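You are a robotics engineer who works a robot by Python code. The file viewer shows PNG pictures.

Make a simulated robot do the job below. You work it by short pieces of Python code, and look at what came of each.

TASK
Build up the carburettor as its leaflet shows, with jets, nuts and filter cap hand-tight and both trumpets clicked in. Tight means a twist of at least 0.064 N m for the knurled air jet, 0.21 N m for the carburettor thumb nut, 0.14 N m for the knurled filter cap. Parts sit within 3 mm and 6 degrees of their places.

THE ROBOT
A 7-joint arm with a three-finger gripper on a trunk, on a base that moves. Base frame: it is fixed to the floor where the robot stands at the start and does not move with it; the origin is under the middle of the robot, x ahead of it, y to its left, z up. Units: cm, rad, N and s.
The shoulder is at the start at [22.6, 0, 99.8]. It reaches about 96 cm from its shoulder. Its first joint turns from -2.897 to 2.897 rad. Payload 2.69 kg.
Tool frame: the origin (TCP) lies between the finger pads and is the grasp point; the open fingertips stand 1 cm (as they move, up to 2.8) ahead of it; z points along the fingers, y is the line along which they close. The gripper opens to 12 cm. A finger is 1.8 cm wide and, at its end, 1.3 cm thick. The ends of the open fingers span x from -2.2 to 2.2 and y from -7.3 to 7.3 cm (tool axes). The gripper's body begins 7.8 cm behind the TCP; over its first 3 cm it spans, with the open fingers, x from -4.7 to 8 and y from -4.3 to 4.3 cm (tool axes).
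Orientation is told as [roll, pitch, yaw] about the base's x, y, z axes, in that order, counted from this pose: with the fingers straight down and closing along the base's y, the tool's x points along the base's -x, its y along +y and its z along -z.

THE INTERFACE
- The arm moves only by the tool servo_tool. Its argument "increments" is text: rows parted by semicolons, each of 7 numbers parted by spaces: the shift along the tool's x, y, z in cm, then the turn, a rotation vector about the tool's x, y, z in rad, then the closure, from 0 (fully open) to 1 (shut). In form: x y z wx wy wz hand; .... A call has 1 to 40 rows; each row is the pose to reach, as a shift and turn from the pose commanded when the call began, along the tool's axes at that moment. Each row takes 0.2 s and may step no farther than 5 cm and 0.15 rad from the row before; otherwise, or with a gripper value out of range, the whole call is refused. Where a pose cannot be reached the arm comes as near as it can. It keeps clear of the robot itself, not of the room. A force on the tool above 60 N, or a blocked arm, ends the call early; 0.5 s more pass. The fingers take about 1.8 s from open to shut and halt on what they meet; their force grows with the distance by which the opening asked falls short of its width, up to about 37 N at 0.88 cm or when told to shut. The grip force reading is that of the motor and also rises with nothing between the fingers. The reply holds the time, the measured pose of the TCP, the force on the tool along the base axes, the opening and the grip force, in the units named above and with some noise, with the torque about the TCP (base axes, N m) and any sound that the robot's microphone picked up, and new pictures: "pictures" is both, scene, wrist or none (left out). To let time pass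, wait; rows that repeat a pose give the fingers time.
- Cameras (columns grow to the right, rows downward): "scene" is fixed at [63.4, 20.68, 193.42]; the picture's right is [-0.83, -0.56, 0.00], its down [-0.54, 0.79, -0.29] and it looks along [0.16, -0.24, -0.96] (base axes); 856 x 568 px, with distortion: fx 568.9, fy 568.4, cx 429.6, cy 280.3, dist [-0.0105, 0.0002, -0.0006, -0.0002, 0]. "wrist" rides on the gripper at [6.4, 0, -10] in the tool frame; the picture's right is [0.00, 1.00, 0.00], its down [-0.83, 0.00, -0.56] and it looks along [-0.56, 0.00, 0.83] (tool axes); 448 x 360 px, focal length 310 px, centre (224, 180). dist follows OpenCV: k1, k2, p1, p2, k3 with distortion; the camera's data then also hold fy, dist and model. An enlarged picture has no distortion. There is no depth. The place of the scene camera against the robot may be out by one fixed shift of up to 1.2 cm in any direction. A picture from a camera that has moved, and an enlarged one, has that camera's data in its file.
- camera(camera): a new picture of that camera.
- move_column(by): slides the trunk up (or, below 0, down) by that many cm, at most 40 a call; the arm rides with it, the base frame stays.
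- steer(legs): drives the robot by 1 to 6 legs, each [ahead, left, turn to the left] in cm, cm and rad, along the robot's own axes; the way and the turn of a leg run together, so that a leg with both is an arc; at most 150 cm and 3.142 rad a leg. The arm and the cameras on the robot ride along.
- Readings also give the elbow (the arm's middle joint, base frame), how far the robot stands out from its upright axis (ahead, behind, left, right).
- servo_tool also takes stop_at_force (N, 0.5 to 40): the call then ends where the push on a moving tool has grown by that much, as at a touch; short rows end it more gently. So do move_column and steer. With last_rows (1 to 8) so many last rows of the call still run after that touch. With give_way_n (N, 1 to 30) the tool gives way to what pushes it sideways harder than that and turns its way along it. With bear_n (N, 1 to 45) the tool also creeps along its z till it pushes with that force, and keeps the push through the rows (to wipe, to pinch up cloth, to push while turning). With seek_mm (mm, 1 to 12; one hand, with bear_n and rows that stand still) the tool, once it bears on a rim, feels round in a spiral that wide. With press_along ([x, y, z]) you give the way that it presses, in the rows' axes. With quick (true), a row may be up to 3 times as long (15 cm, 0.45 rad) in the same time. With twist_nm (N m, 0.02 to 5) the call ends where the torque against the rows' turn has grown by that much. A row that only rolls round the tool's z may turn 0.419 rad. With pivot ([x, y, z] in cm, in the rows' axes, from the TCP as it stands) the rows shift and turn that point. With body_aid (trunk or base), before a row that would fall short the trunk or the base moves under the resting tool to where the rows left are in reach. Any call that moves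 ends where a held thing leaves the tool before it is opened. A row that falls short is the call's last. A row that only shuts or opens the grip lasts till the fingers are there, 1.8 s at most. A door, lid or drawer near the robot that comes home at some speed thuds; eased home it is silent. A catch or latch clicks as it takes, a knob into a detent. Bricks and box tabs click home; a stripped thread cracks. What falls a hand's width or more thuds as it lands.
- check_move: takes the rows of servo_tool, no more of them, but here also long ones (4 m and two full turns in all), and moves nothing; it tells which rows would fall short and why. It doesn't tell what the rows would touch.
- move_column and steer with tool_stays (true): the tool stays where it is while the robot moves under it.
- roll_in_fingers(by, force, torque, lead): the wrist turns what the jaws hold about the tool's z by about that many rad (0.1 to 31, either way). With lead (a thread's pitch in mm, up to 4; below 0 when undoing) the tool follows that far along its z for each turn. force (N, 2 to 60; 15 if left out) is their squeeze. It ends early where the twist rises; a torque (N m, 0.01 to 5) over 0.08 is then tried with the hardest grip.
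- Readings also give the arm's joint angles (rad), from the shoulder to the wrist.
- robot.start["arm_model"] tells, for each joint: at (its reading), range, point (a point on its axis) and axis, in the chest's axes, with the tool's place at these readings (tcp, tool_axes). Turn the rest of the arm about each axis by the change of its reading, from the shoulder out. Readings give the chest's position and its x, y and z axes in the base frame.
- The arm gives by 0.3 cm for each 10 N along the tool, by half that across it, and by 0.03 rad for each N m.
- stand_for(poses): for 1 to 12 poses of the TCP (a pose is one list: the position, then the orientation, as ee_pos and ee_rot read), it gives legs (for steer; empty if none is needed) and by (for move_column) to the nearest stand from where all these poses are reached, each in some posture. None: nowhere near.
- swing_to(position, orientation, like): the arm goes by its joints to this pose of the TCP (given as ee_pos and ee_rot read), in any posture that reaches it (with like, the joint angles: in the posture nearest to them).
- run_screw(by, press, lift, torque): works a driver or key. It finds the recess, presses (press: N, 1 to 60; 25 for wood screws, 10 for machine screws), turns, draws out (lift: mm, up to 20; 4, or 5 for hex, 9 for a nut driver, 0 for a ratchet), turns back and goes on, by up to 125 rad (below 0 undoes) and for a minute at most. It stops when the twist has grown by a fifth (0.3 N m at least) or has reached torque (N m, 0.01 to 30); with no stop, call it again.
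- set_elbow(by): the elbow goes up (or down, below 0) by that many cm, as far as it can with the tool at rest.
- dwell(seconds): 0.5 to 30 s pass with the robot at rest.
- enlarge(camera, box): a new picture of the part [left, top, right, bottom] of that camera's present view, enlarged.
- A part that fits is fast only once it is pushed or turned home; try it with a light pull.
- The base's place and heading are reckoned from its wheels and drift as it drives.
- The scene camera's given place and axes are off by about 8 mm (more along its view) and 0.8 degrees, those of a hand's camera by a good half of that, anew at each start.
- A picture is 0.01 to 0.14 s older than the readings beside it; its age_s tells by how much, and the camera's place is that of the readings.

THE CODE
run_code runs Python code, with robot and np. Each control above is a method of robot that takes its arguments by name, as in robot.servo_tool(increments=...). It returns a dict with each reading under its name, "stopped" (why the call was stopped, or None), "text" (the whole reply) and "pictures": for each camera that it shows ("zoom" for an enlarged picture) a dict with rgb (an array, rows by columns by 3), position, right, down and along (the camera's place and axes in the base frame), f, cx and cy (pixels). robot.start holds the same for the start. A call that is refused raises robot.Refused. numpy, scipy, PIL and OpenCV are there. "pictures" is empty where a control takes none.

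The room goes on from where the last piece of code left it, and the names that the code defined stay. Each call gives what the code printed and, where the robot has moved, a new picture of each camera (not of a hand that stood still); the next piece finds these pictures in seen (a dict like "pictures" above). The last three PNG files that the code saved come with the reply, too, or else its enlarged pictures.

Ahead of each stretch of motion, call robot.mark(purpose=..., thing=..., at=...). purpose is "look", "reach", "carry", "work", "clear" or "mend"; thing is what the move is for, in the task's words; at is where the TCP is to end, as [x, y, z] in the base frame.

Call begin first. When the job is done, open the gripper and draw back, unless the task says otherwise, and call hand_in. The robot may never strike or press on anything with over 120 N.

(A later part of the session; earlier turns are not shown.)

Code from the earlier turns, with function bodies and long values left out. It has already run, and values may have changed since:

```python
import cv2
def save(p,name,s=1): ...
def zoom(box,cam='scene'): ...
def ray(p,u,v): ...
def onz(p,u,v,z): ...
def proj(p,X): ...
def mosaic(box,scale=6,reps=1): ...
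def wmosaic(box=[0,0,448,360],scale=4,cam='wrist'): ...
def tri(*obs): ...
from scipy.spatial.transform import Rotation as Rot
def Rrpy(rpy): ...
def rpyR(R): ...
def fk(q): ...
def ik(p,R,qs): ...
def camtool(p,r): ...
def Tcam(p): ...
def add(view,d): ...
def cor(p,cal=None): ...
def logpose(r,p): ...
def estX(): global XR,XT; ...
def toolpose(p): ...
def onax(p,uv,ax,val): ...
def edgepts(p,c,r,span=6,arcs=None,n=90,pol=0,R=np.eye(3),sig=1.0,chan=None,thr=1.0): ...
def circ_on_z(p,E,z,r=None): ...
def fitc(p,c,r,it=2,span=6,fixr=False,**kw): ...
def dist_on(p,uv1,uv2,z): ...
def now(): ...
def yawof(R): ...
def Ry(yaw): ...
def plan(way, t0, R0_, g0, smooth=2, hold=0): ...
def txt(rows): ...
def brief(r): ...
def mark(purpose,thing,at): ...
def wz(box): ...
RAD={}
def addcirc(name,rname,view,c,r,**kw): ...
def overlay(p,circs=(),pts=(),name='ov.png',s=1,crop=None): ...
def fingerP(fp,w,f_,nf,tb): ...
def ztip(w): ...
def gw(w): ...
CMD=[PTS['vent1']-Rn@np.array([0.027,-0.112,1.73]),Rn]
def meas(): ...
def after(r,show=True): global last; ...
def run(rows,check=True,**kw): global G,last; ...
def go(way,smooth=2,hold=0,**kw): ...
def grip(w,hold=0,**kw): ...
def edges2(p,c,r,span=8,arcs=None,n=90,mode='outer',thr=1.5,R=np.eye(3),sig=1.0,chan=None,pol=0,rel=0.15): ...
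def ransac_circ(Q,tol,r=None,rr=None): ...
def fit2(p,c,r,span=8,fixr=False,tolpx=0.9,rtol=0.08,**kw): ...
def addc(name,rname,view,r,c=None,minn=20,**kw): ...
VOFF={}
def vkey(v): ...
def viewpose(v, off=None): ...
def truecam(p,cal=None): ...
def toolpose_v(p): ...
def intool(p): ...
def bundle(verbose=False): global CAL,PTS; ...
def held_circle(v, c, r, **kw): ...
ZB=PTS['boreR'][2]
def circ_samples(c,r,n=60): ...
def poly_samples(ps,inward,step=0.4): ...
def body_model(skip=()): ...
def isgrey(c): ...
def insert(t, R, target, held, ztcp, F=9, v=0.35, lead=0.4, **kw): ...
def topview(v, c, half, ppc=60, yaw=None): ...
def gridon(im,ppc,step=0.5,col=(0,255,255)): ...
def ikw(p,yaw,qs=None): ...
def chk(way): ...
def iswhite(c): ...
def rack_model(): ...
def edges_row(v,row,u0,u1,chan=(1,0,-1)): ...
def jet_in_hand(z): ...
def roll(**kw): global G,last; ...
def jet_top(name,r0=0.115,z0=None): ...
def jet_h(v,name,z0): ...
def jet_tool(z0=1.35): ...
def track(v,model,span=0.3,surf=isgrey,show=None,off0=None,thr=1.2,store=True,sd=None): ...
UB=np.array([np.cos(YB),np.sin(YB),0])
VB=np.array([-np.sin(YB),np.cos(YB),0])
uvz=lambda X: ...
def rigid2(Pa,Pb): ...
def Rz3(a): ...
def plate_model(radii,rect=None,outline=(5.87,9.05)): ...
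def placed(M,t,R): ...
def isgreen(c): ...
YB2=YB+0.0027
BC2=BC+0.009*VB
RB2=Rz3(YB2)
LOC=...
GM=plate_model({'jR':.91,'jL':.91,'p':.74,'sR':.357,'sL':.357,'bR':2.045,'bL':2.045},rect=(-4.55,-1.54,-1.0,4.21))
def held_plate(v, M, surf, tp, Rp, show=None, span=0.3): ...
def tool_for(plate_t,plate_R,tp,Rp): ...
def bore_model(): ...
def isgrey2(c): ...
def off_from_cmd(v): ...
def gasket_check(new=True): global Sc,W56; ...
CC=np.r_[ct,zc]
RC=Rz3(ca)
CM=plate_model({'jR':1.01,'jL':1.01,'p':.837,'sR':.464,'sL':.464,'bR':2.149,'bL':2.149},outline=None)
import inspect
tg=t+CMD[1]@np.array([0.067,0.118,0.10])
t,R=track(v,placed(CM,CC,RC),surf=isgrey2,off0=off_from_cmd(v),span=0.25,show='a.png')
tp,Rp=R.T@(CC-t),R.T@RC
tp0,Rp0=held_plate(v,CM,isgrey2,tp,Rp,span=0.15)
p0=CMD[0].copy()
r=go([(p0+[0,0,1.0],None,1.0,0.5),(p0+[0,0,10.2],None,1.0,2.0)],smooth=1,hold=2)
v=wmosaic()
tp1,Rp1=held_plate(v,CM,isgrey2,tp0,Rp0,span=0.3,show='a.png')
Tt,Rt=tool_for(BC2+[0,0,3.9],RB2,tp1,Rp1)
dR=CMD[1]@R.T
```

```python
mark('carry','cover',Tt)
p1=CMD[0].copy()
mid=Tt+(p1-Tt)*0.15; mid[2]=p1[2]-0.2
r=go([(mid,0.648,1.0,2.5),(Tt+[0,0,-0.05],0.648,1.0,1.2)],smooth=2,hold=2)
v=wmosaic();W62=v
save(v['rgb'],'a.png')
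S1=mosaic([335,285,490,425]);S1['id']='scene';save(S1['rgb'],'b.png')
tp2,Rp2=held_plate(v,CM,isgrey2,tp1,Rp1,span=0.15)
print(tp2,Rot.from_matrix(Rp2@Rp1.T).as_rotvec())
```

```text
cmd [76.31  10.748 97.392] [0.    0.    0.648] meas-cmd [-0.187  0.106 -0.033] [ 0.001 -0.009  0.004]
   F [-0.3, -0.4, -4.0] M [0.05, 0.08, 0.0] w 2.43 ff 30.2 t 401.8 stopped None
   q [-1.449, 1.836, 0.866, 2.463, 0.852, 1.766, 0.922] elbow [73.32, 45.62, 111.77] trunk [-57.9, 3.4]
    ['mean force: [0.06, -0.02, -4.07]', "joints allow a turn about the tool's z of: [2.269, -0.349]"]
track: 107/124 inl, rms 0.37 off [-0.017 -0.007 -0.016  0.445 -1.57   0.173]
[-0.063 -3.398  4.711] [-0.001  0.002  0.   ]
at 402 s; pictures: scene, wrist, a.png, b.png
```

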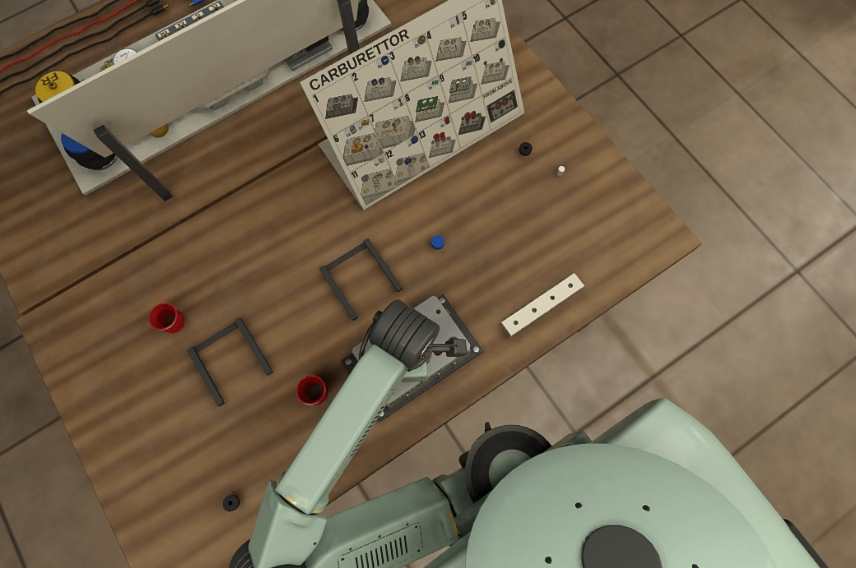

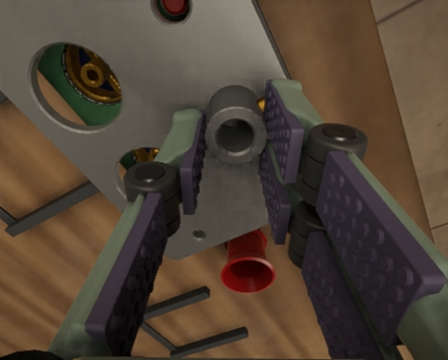

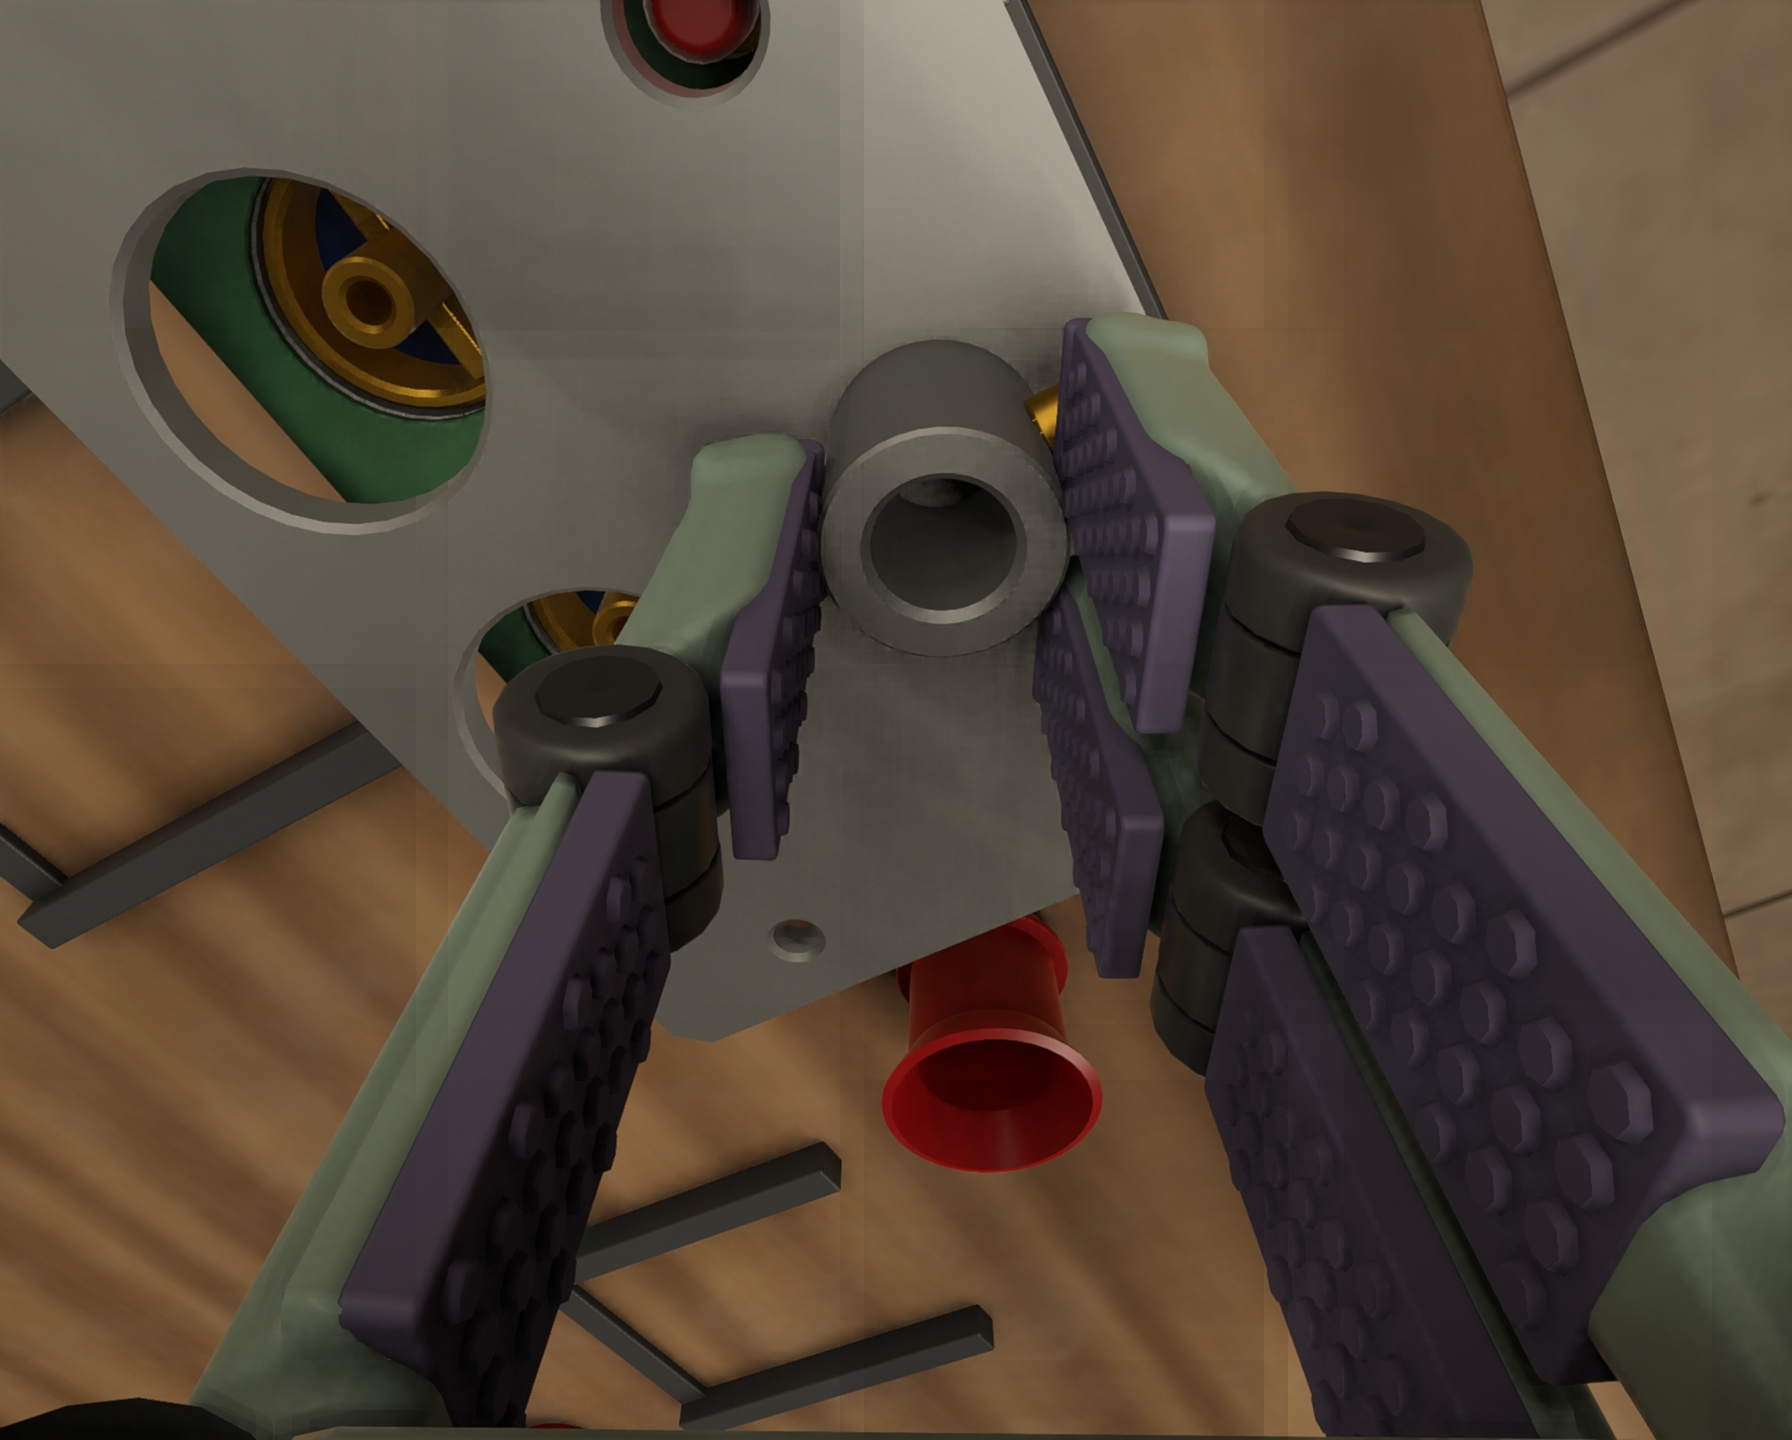

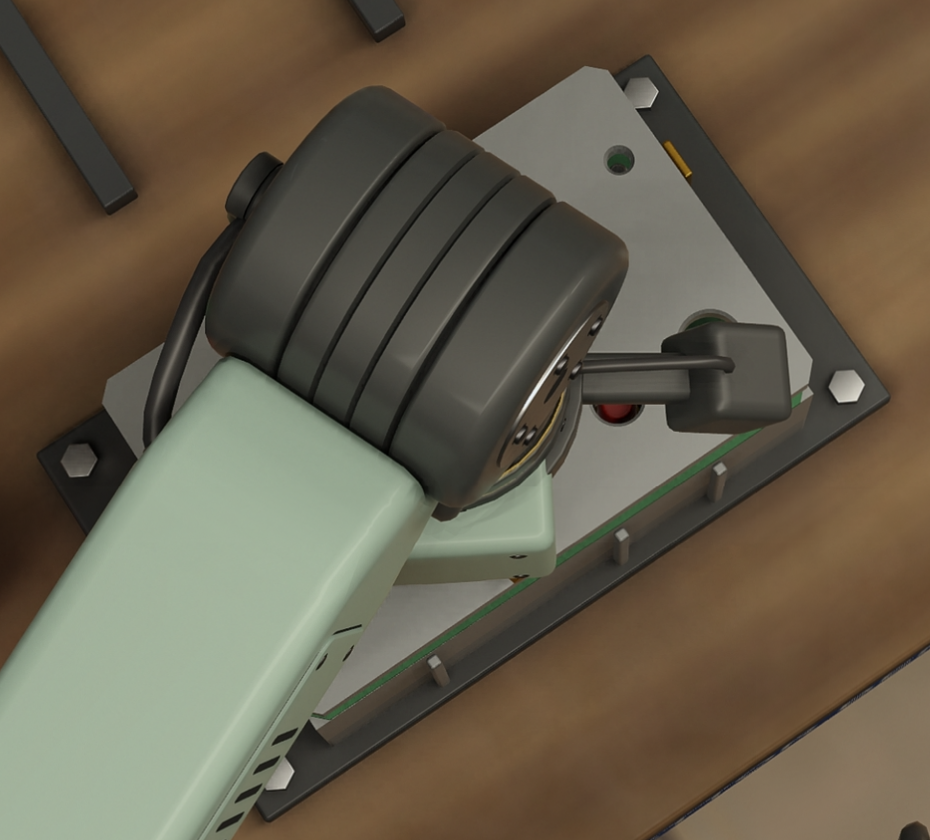

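```python
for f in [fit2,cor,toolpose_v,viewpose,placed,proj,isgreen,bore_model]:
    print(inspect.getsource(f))
print(LOC, [k for k in PTS]); print(GM[0].shape, GM[0][:,2].min(),GM[0][:,2].max())
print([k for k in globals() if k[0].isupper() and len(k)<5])
```

```text
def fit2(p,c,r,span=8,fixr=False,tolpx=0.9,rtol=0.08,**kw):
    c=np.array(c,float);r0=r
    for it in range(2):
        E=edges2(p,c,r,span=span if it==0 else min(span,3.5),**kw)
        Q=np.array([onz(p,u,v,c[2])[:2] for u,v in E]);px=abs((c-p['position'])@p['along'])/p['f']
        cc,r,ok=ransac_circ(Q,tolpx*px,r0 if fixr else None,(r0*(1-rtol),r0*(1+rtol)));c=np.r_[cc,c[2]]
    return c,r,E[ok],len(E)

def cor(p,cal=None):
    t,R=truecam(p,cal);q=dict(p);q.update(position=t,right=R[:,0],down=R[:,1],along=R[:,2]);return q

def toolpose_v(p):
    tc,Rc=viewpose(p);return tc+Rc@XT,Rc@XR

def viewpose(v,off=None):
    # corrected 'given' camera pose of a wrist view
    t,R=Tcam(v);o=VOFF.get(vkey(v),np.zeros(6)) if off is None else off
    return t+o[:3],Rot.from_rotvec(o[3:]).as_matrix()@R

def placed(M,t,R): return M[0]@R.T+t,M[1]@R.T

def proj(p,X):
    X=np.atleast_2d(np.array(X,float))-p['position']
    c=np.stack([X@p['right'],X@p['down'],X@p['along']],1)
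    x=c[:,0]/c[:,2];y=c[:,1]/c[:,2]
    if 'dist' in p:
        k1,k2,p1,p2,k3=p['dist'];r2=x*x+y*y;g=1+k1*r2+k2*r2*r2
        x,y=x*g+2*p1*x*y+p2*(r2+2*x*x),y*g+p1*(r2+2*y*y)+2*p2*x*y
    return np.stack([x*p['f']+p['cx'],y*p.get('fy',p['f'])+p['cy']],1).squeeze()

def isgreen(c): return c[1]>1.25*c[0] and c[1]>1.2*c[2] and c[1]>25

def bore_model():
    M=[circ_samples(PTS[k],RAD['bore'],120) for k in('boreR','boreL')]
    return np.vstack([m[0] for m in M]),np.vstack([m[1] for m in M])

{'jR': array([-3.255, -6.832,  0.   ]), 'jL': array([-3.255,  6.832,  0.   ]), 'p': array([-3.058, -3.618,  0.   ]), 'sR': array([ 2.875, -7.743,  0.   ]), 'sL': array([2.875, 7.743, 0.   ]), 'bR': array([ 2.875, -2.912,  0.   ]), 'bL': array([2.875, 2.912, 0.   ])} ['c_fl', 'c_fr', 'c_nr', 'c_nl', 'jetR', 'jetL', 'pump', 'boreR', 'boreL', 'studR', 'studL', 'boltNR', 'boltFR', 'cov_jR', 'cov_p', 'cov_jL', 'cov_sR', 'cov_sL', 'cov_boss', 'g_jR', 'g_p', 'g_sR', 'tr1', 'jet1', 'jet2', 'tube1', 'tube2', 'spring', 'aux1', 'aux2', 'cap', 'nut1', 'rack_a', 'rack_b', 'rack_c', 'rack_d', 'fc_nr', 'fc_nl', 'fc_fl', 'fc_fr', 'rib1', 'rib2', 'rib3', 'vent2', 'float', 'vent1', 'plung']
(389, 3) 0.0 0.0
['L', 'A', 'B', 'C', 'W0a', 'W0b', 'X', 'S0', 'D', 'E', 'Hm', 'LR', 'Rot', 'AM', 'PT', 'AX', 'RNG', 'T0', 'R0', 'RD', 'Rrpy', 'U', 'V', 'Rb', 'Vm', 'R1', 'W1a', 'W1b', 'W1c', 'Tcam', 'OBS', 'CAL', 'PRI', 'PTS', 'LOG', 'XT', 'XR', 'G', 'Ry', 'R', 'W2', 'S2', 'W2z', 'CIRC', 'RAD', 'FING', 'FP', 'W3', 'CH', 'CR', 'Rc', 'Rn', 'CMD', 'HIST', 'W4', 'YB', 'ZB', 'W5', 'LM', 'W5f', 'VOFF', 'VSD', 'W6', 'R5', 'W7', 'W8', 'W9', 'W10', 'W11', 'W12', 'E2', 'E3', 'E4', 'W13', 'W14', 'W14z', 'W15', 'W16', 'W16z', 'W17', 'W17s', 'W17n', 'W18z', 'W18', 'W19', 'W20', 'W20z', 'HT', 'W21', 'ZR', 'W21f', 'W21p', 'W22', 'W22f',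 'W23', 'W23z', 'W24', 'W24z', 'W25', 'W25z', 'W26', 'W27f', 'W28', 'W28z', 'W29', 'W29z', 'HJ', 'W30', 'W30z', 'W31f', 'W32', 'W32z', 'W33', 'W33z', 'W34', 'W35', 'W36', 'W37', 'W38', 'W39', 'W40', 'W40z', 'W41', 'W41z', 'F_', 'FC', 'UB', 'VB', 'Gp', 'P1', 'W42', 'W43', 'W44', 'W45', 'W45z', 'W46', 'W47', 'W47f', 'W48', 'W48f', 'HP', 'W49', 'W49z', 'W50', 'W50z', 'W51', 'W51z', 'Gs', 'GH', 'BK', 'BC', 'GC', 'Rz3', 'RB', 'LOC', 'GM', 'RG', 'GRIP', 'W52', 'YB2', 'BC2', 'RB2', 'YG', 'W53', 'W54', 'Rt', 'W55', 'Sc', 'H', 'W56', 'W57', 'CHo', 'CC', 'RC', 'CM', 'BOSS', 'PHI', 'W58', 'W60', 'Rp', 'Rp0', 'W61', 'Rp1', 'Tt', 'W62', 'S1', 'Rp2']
at 402 s; pictures: none, as the robot has not moved
```

```python
v=W62
VOFF[vkey(v)]=off_from_cmd(v)
p=cor(v)
def Bw(k,z): return BC2+RB2@LOC[k]+[0,0,z]
def circ(c,r,n=90):
    a=np.linspace(0,2*np.pi,n,endpoint=False);return c+r*np.c_[np.cos(a),np.sin(a),0*a]
def draw(p,sets,name,box=None,s=1):
    o=np.ascontiguousarray(p['rgb']).copy()
    if box is not None: o=o[box[1]:box[3],box[0]:box[2]]
    o=cv2.resize(o,None,fx=s,fy=s,interpolation=cv2.INTER_CUBIC)
    cols=[(0,255,255),(255,0,255),(255,255,0),(0,255,0),(255,128,0),(255,255,255)]
    for i,X in enumerate(sets):
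        for u,w in np.atleast_2d(proj(p,X)):
            if box is not None: u-=box[0];w-=box[1]
            if abs(u)<1e4 and abs(w)<1e4: cv2.circle(o,(int(round((u+.5)*s-.5)),int(round((w+.5)*s-.5))),1,cols[i%6],-1)
    save(o,name)
print(PTS['plung'],RAD, GM[0][:3])
G_=placed(GM,BC2+[0,0,.15],RB2)
draw(p,[G_[0],circ(Bw('p',2.4),.6),circ(Bw('p',2.4),.45),circ(Bw('bR',0),RAD['bore'])],'a.png',[60,0,860,720],2)
S1c=cor(S1)
t,R=toolpose_v(v)
Cw=placed(CM,t+R@tp2,R@Rp2)
print(t+R@tp2-BC2,Rot.from_matrix(R@Rp2@RB2.T).as_rotvec())
draw(S1c,[Cw[0],G_[0],circ(Bw('sR',1.82),.3),circ(Bw('p',2.4),.6)],'b.png',[450,30,900,520],3)
```

```text
[ 60.18  -10.24   86.147] {'vin': np.float64(1.7494386476368116), 'bore': np.float64(2.1509073968735932), 'pump': np.float64(0.9967199745282463), 'jh': np.float64(0.5553715698737431)} [[-2.345 -6.832  0.   ]
 [-2.36  -6.665  0.   ]
 [-2.406 -6.503  0.   ]]
[-0.     0.009  3.851] [0.001 0.001 0.001]
at 402 s; pictures: a.png, b.png
```

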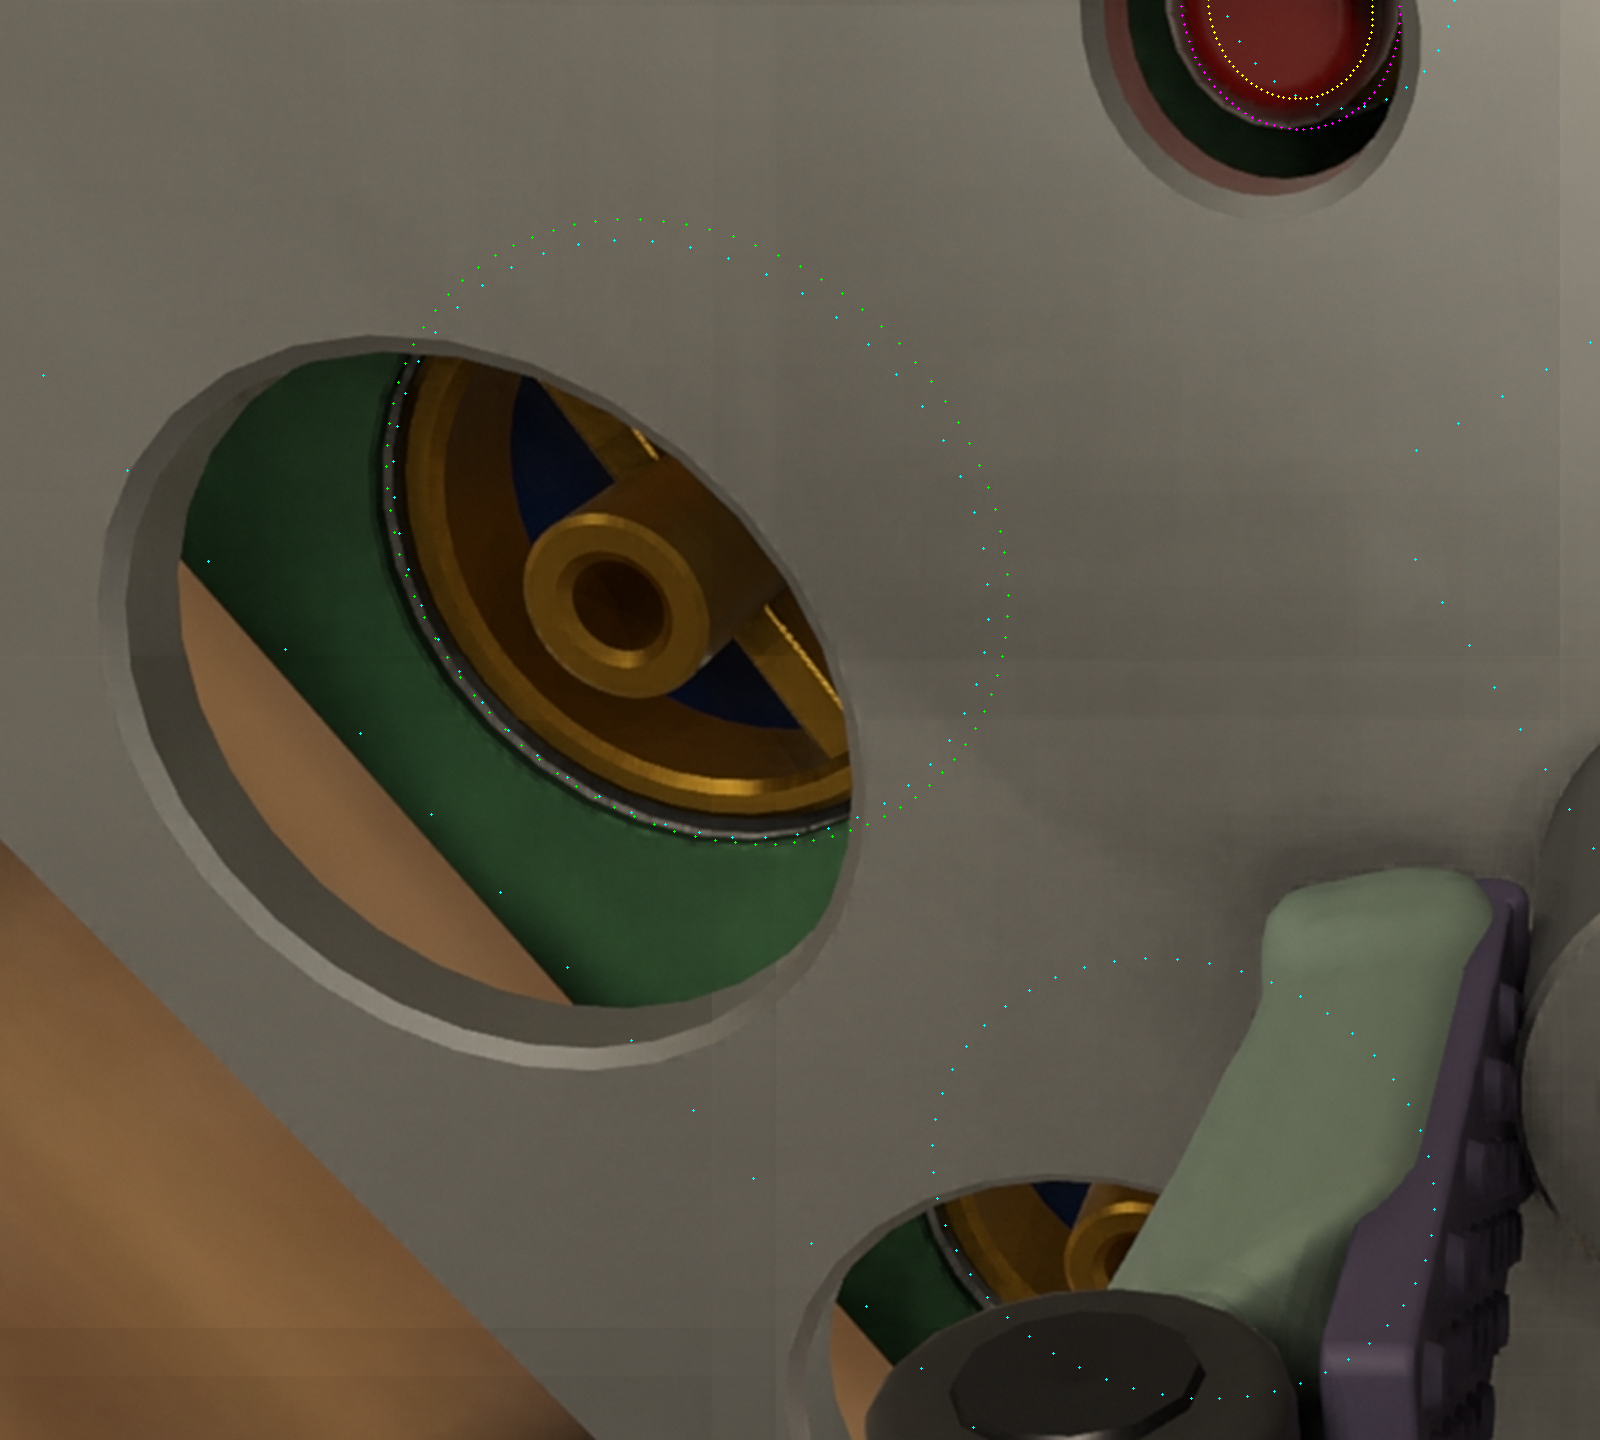

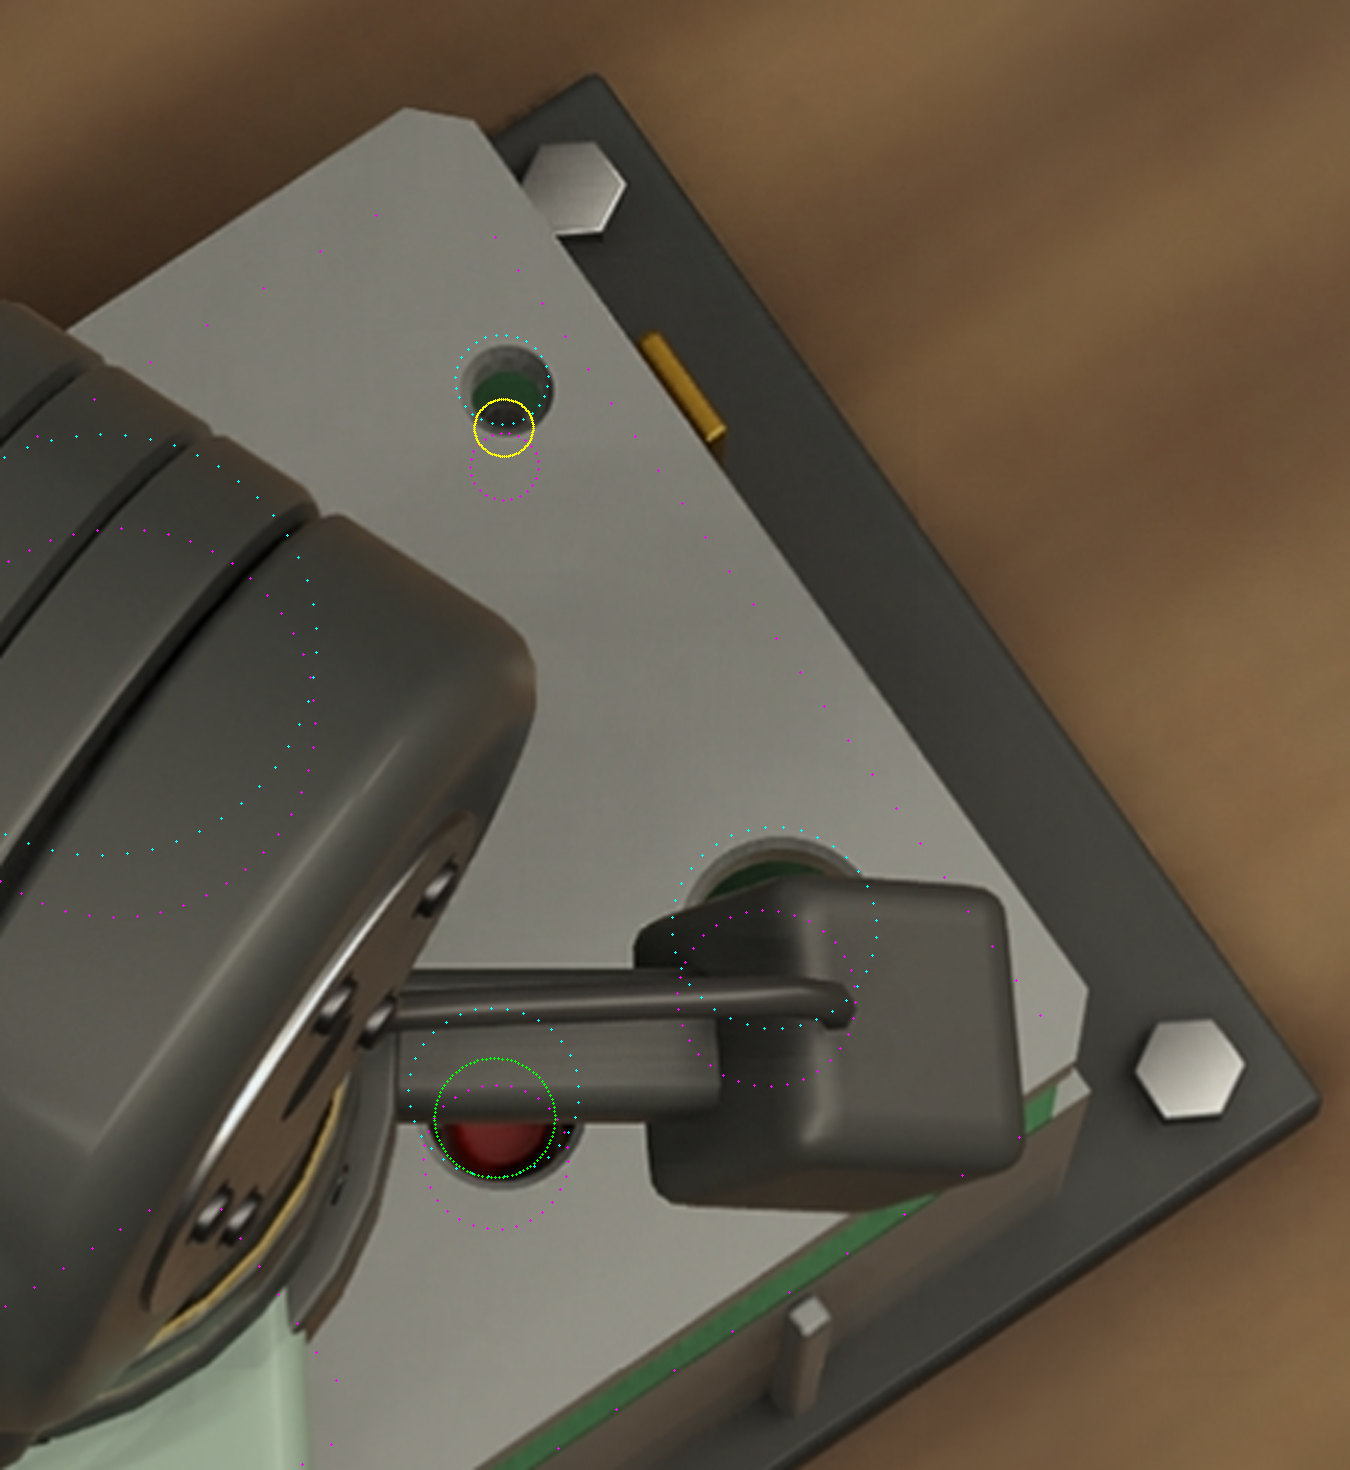

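```python
def loc(X): return RB2.T@(np.array(X)-BC2)
p=cor(W62)
c,r_,E,n=fit2(p,Bw('p',2.25),0.61,span=9,mode='outer',arcs=None,rtol=0.1) if False else (None,)*4
def pxz(p,uv,z): return loc(onz(p,uv[0],uv[1],ZB+z))
# hand-read points (a.png: x/2+60, y/2)
f=lambda x,y:(x/2+60,y/2)
for z in(0,0.3,0.6,0.9): print(z,pxz(p,f(617,606),z)-LOC['bR'])
```

```text
0 [ 0.784 -0.016 -0.003]
0.3 [ 0.633 -0.027  0.297]
0.6 [ 0.481 -0.039  0.597]
0.9 [ 0.329 -0.05   0.897]
at 402 s; pictures: none, as the robot has not moved
```

```python
p=cor(W62)
for z in (2.1,2.4):
    c,r_,E,n=fit2(p,Bw('p',z)+UB*0.05,0.62,span=6,mode='max',arcs=[(60,190)],rtol=0.08)
    print('plunger',z,loc(c)-LOC['p'],r_,len(E),n)
c,r_,E,n=fit2(p,Bw('bR',0)+UB*0.06,2.15,span=3,mode='max',arcs=[(75,200)],rtol=0.01,fixr=True,chan=[1,1,1],pol=-1)
print('bore',loc(c)-LOC['bR'],r_,len(E),n)
o=np.ascontiguousarray(p['rgb']).copy()
for u,w in E: o[int(round(w)),int(round(u))]=(255,0,0)
c,r_,E,n=fit2(p,Bw('bR',1.45)+UB*0.05-VB*.07,0.6,span=4,mode='max',arcs=[(40,220)],rtol=0.1)
print('tube',loc(c)-LOC['bR'],r_,len(E),n)
for u,w in E: o[int(round(w)),int(round(u))]=(255,0,0)
save(o[150:450,220:520],'a.png',4)
S1c=cor(S1)
for k,rr,arcs in(('sR',.464,None),('jR',1.01,[(225,320)]),('p',.837,[(30,150)])):
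    c,r_,E,n=fit2(S1c,Bw(k,3.85)-UB*.1,rr,span=3,mode='outer',arcs=arcs,fixr=True)
    print(k,loc(c)-LOC[k],len(E),n)
```

```text
plunger 2.1 [ 0.125 -0.045  2.1  ] 0.6082207161955603 30 30
plunger 2.4 [ 0.077 -0.045  2.4  ] 0.5962373234073891 29 29
bore [ 0.043 -0.057  0.   ] 2.15 20 29
tube [ 0.06  -0.069  1.45 ] 0.5995648058765193 45 45
sR [-0.114  0.029  3.85 ] 82 90
jR [-0.117 -0.003  3.85 ] 23 23
p [-0.129 -0.071  3.85 ] 29 30
at 402 s; pictures: a.png
```

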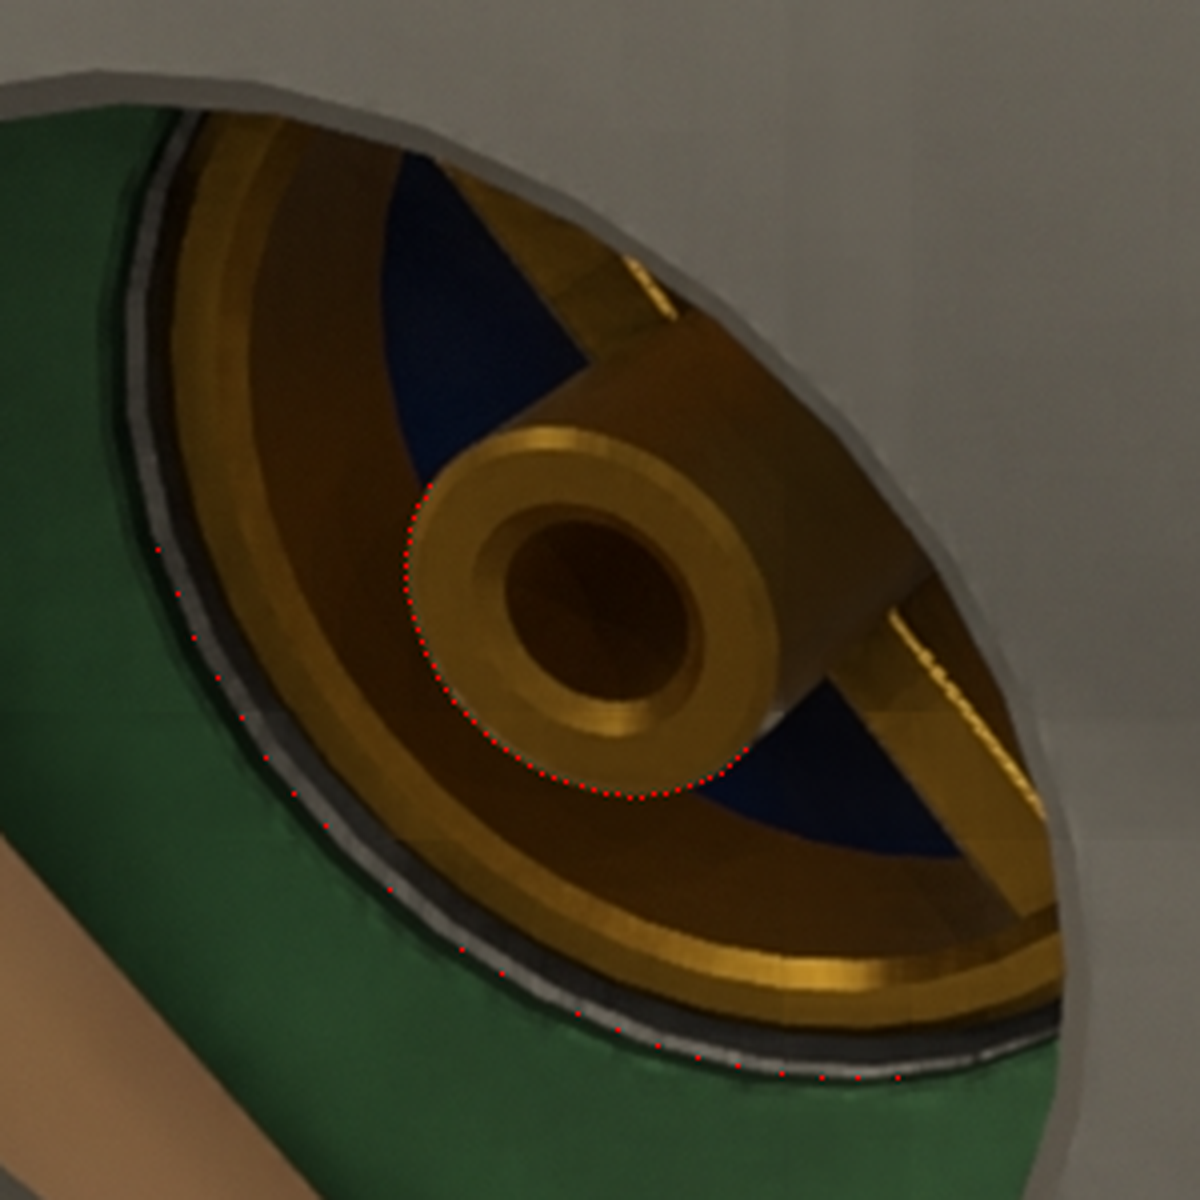

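```python
d=UB*0.085-VB*0.04
p1=CMD[0].copy()
mark('carry','cover',p1+d-[0,0,2.9])
r=go([(p1+d-[0,0,0.4],None,None,0.3),(p1+d-[0,0,1.05],None,None,0.3)],smooth=1,stop_at_force=5)
v=wmosaic();W63=v
S1=mosaic([335,285,490,425]);S1['id']='scene'
VOFF[vkey(v)]=off_from_cmd(v)-np.r_[d,0,0,0]*0
VOFF[vkey(v)][:3]-=d
p=cor(v)
t,R=toolpose_v(v)
print(loc(t+R@tp2),Rot.from_matrix(R@Rp2@RB2.T).as_rotvec())
draw(p,[circ(Bw('p',2.4),.6),circ(Bw('bR',1.45),.6),circ(Bw('bL',1.45),.6),circ(Bw('bR',0),RAD['bore']),circ(Bw('sL',1.82),.3,30)],'a.png',[60,0,900,1060],1.5)
S1c=cor(S1)
draw(S1c,[placed(CM,t+R@tp2,R@Rp2)[0],circ(Bw('sR',1.82),.3,20),circ(Bw('p',2.4),.6,20)],'b.png',[550,100,800,480],4)
```

```text
cmd [76.373 10.678 96.342] [0.    0.    0.648] meas-cmd [-0.214  0.028  0.045] [-0.    -0.007  0.004]
   F [-0.5, -0.4, -4.7] M [0.07, 0.08, 0.02] w 2.43 ff 30.7 t 403.3 stopped None
   q [-1.445, 1.826, 0.892, 2.482, 0.876, 1.749, 0.915] elbow [73.24, 45.39, 111.26] trunk [-57.9, 3.4]
    ["joints allow a turn about the tool's z of: [2.269, -0.524]"]
[ 0.003 -0.003  2.809] [-0.002  0.002  0.003]
at 403 s; pictures: scene, wrist, a.png, b.png
```

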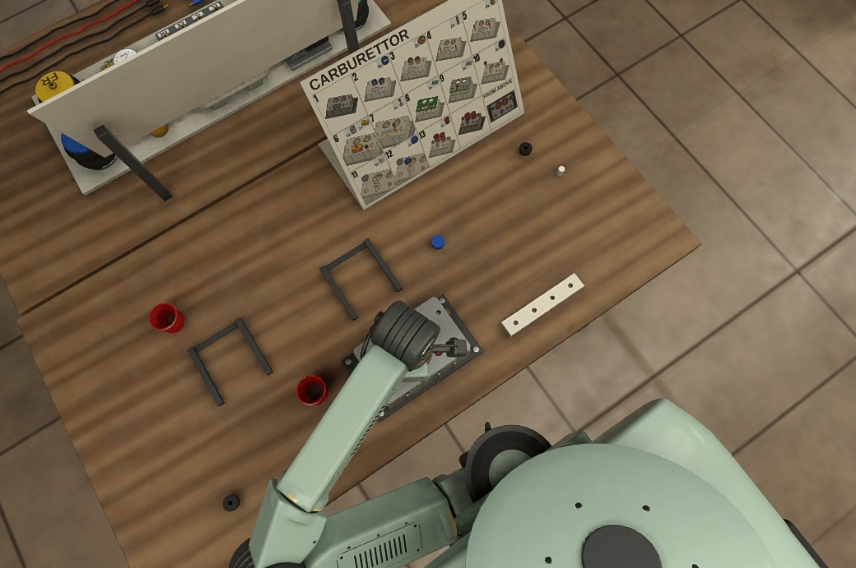

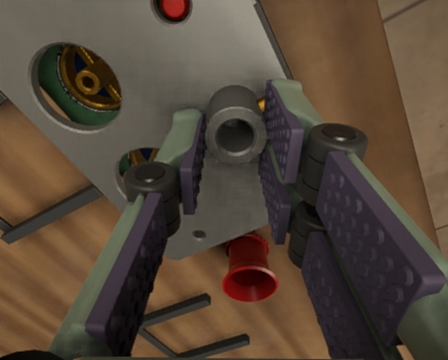

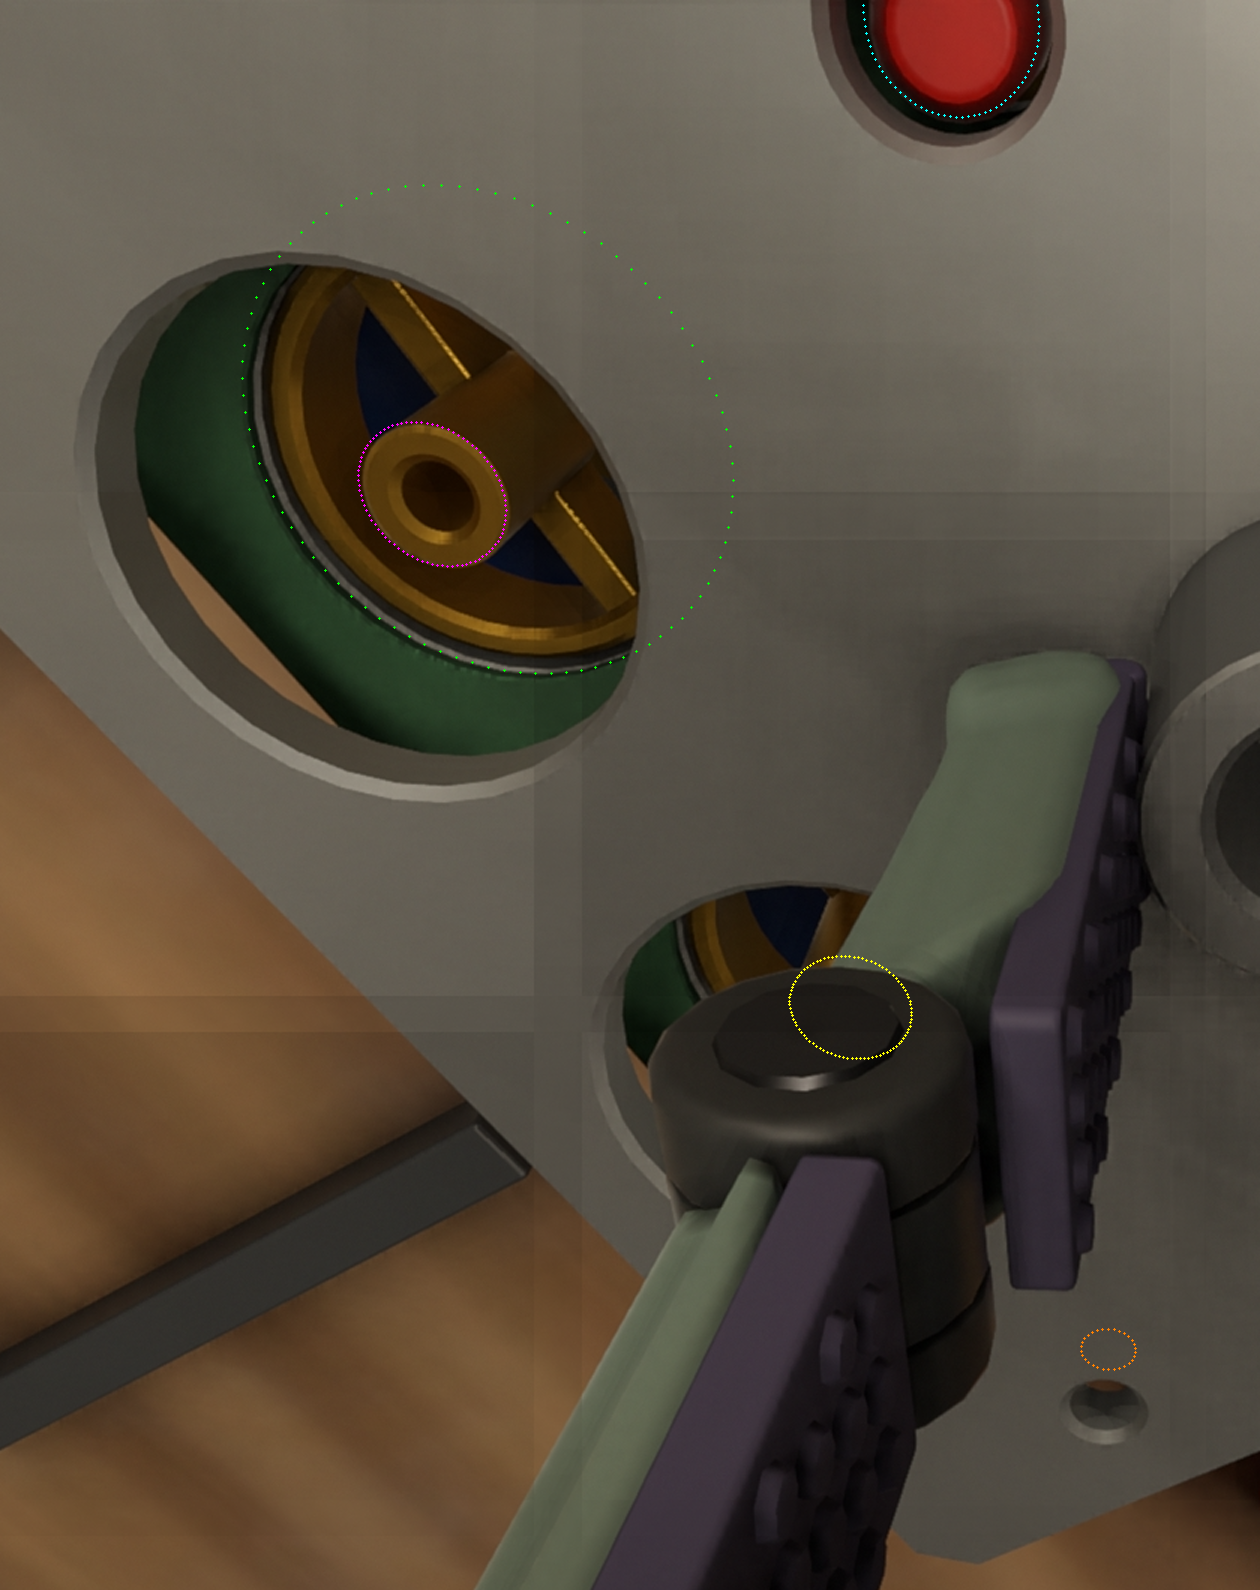

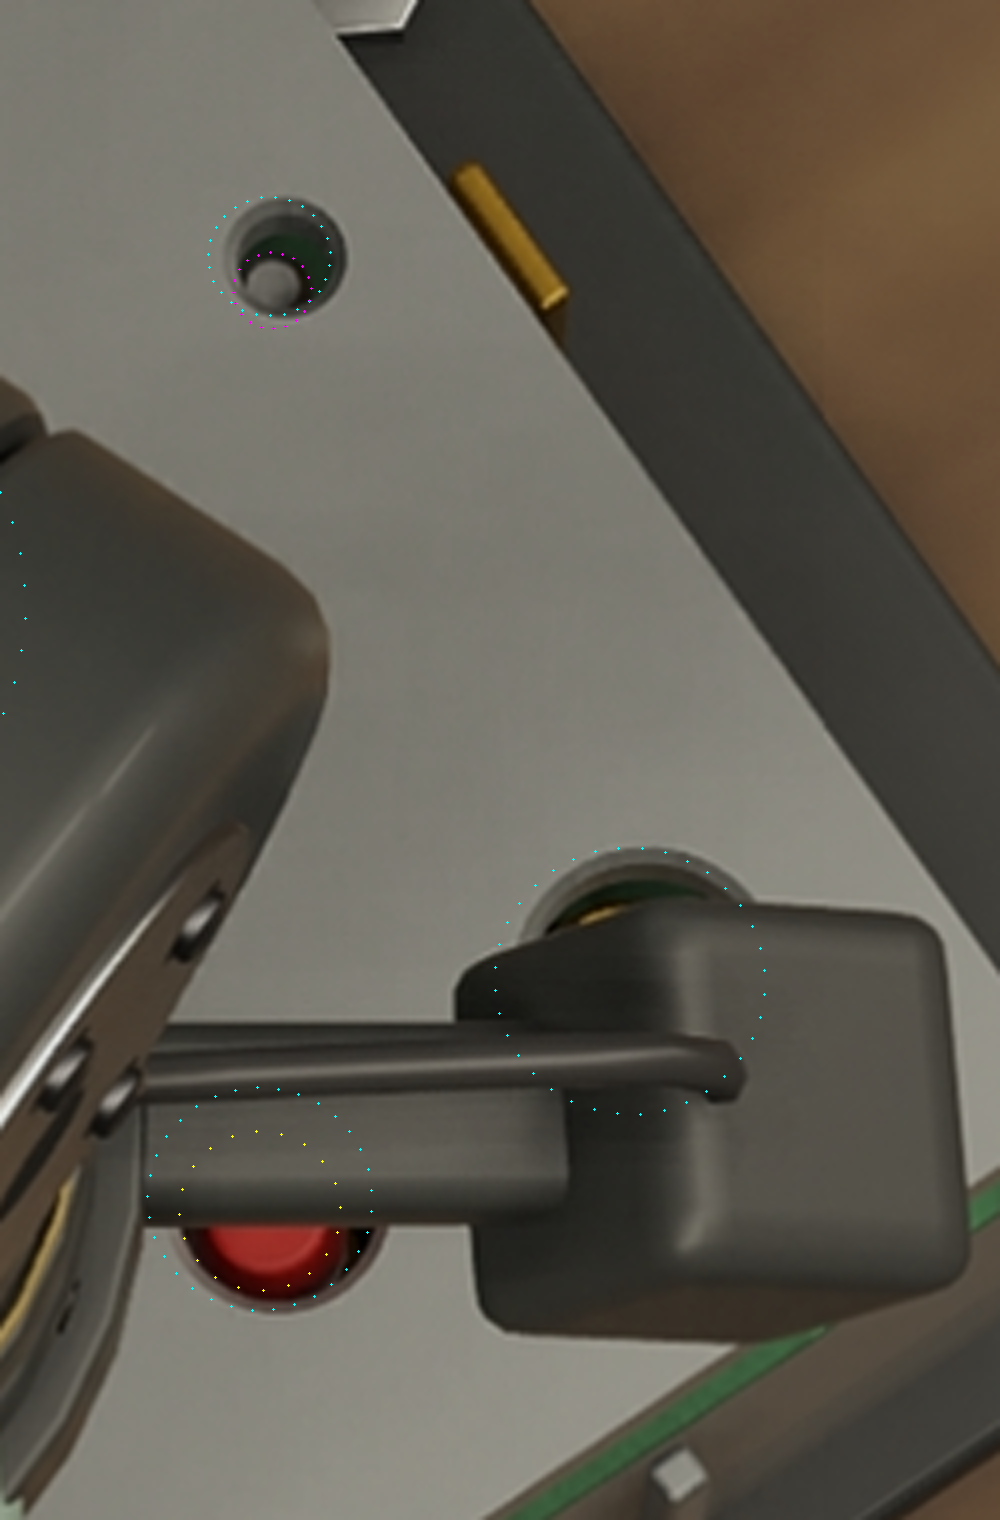

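```python
p=cor(W63)
c,r_,E,n=fit2(p,Bw('p',2.4),0.45,span=5,mode='max',arcs=[(-10,190)],rtol=0.08);print('plunger top',loc(c)-LOC['p'],r_,len(E),n)
c,r_,E,n=fit2(p,Bw('bR',0)-UB*0.04,2.15,span=3,mode='max',arcs=[(75,215)],rtol=0.01,fixr=True,chan=[1,1,1],pol=-1);print('bore',loc(c)-LOC['bR'],r_,len(E),n)
c,r_,E,n=fit2(p,Bw('bR',1.45),0.6,span=4,mode='max',arcs=[(40,220)],rtol=0.1);print('tube',loc(c)-LOC['bR'],r_,len(E),n)
S1c=cor(S1)
for k,rr,arcs in(('sR',.464,None),('jR',1.01,[(225,320)]),('p',.837,[(30,150)])):
    c,r_,E,n=fit2(S1c,Bw(k,2.8)-UB*.05-VB*.08,rr,span=3,mode='outer',arcs=arcs,fixr=True)
    print(k,loc(c)-LOC[k],len(E),n)
print(loc(PTS['studR'])-LOC['sR'],loc(PTS['studL'])-LOC['sL'],loc(PTS['boreR'])-LOC['bR'],loc(PTS['pump'])-LOC['p'],[loc(PTS[k]) for k in('c_nr','c_nl','c_fl','c_fr')])
im=topview(S1c,BC2+[0,0,2.8],11,70,YB2);save(gridon(im,70,1),'a.png')
z=zoom([432,304,444,316],'scene');save(z['rgb'],'b.png')
```

```text
plunger top [0.039 0.053 2.4  ] 0.45023698546947455 50 50
bore [-0.024  0.064  0.   ] 2.15 22 29
tube [-0.016  0.029  1.45 ] 0.5992549312508958 45 45
sR [-0.045 -0.094  2.8  ] 82 90
jR [-0.05  -0.128  2.8  ] 23 23
p [-0.082 -0.177  2.8  ] 26 30
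[-0.    -0.     1.819] [0.    0.    1.817] [-0.003  0.002 -0.003] [ 0.001  0.001 -0.001] [array([-5.856, -9.03 ,  0.001]), array([-5.857,  8.974, -0.   ]), array([ 5.842,  9.038, -0.001]), array([ 5.871, -9.018,  0.   ])]
at 403 s; pictures: a.png, b.png
```

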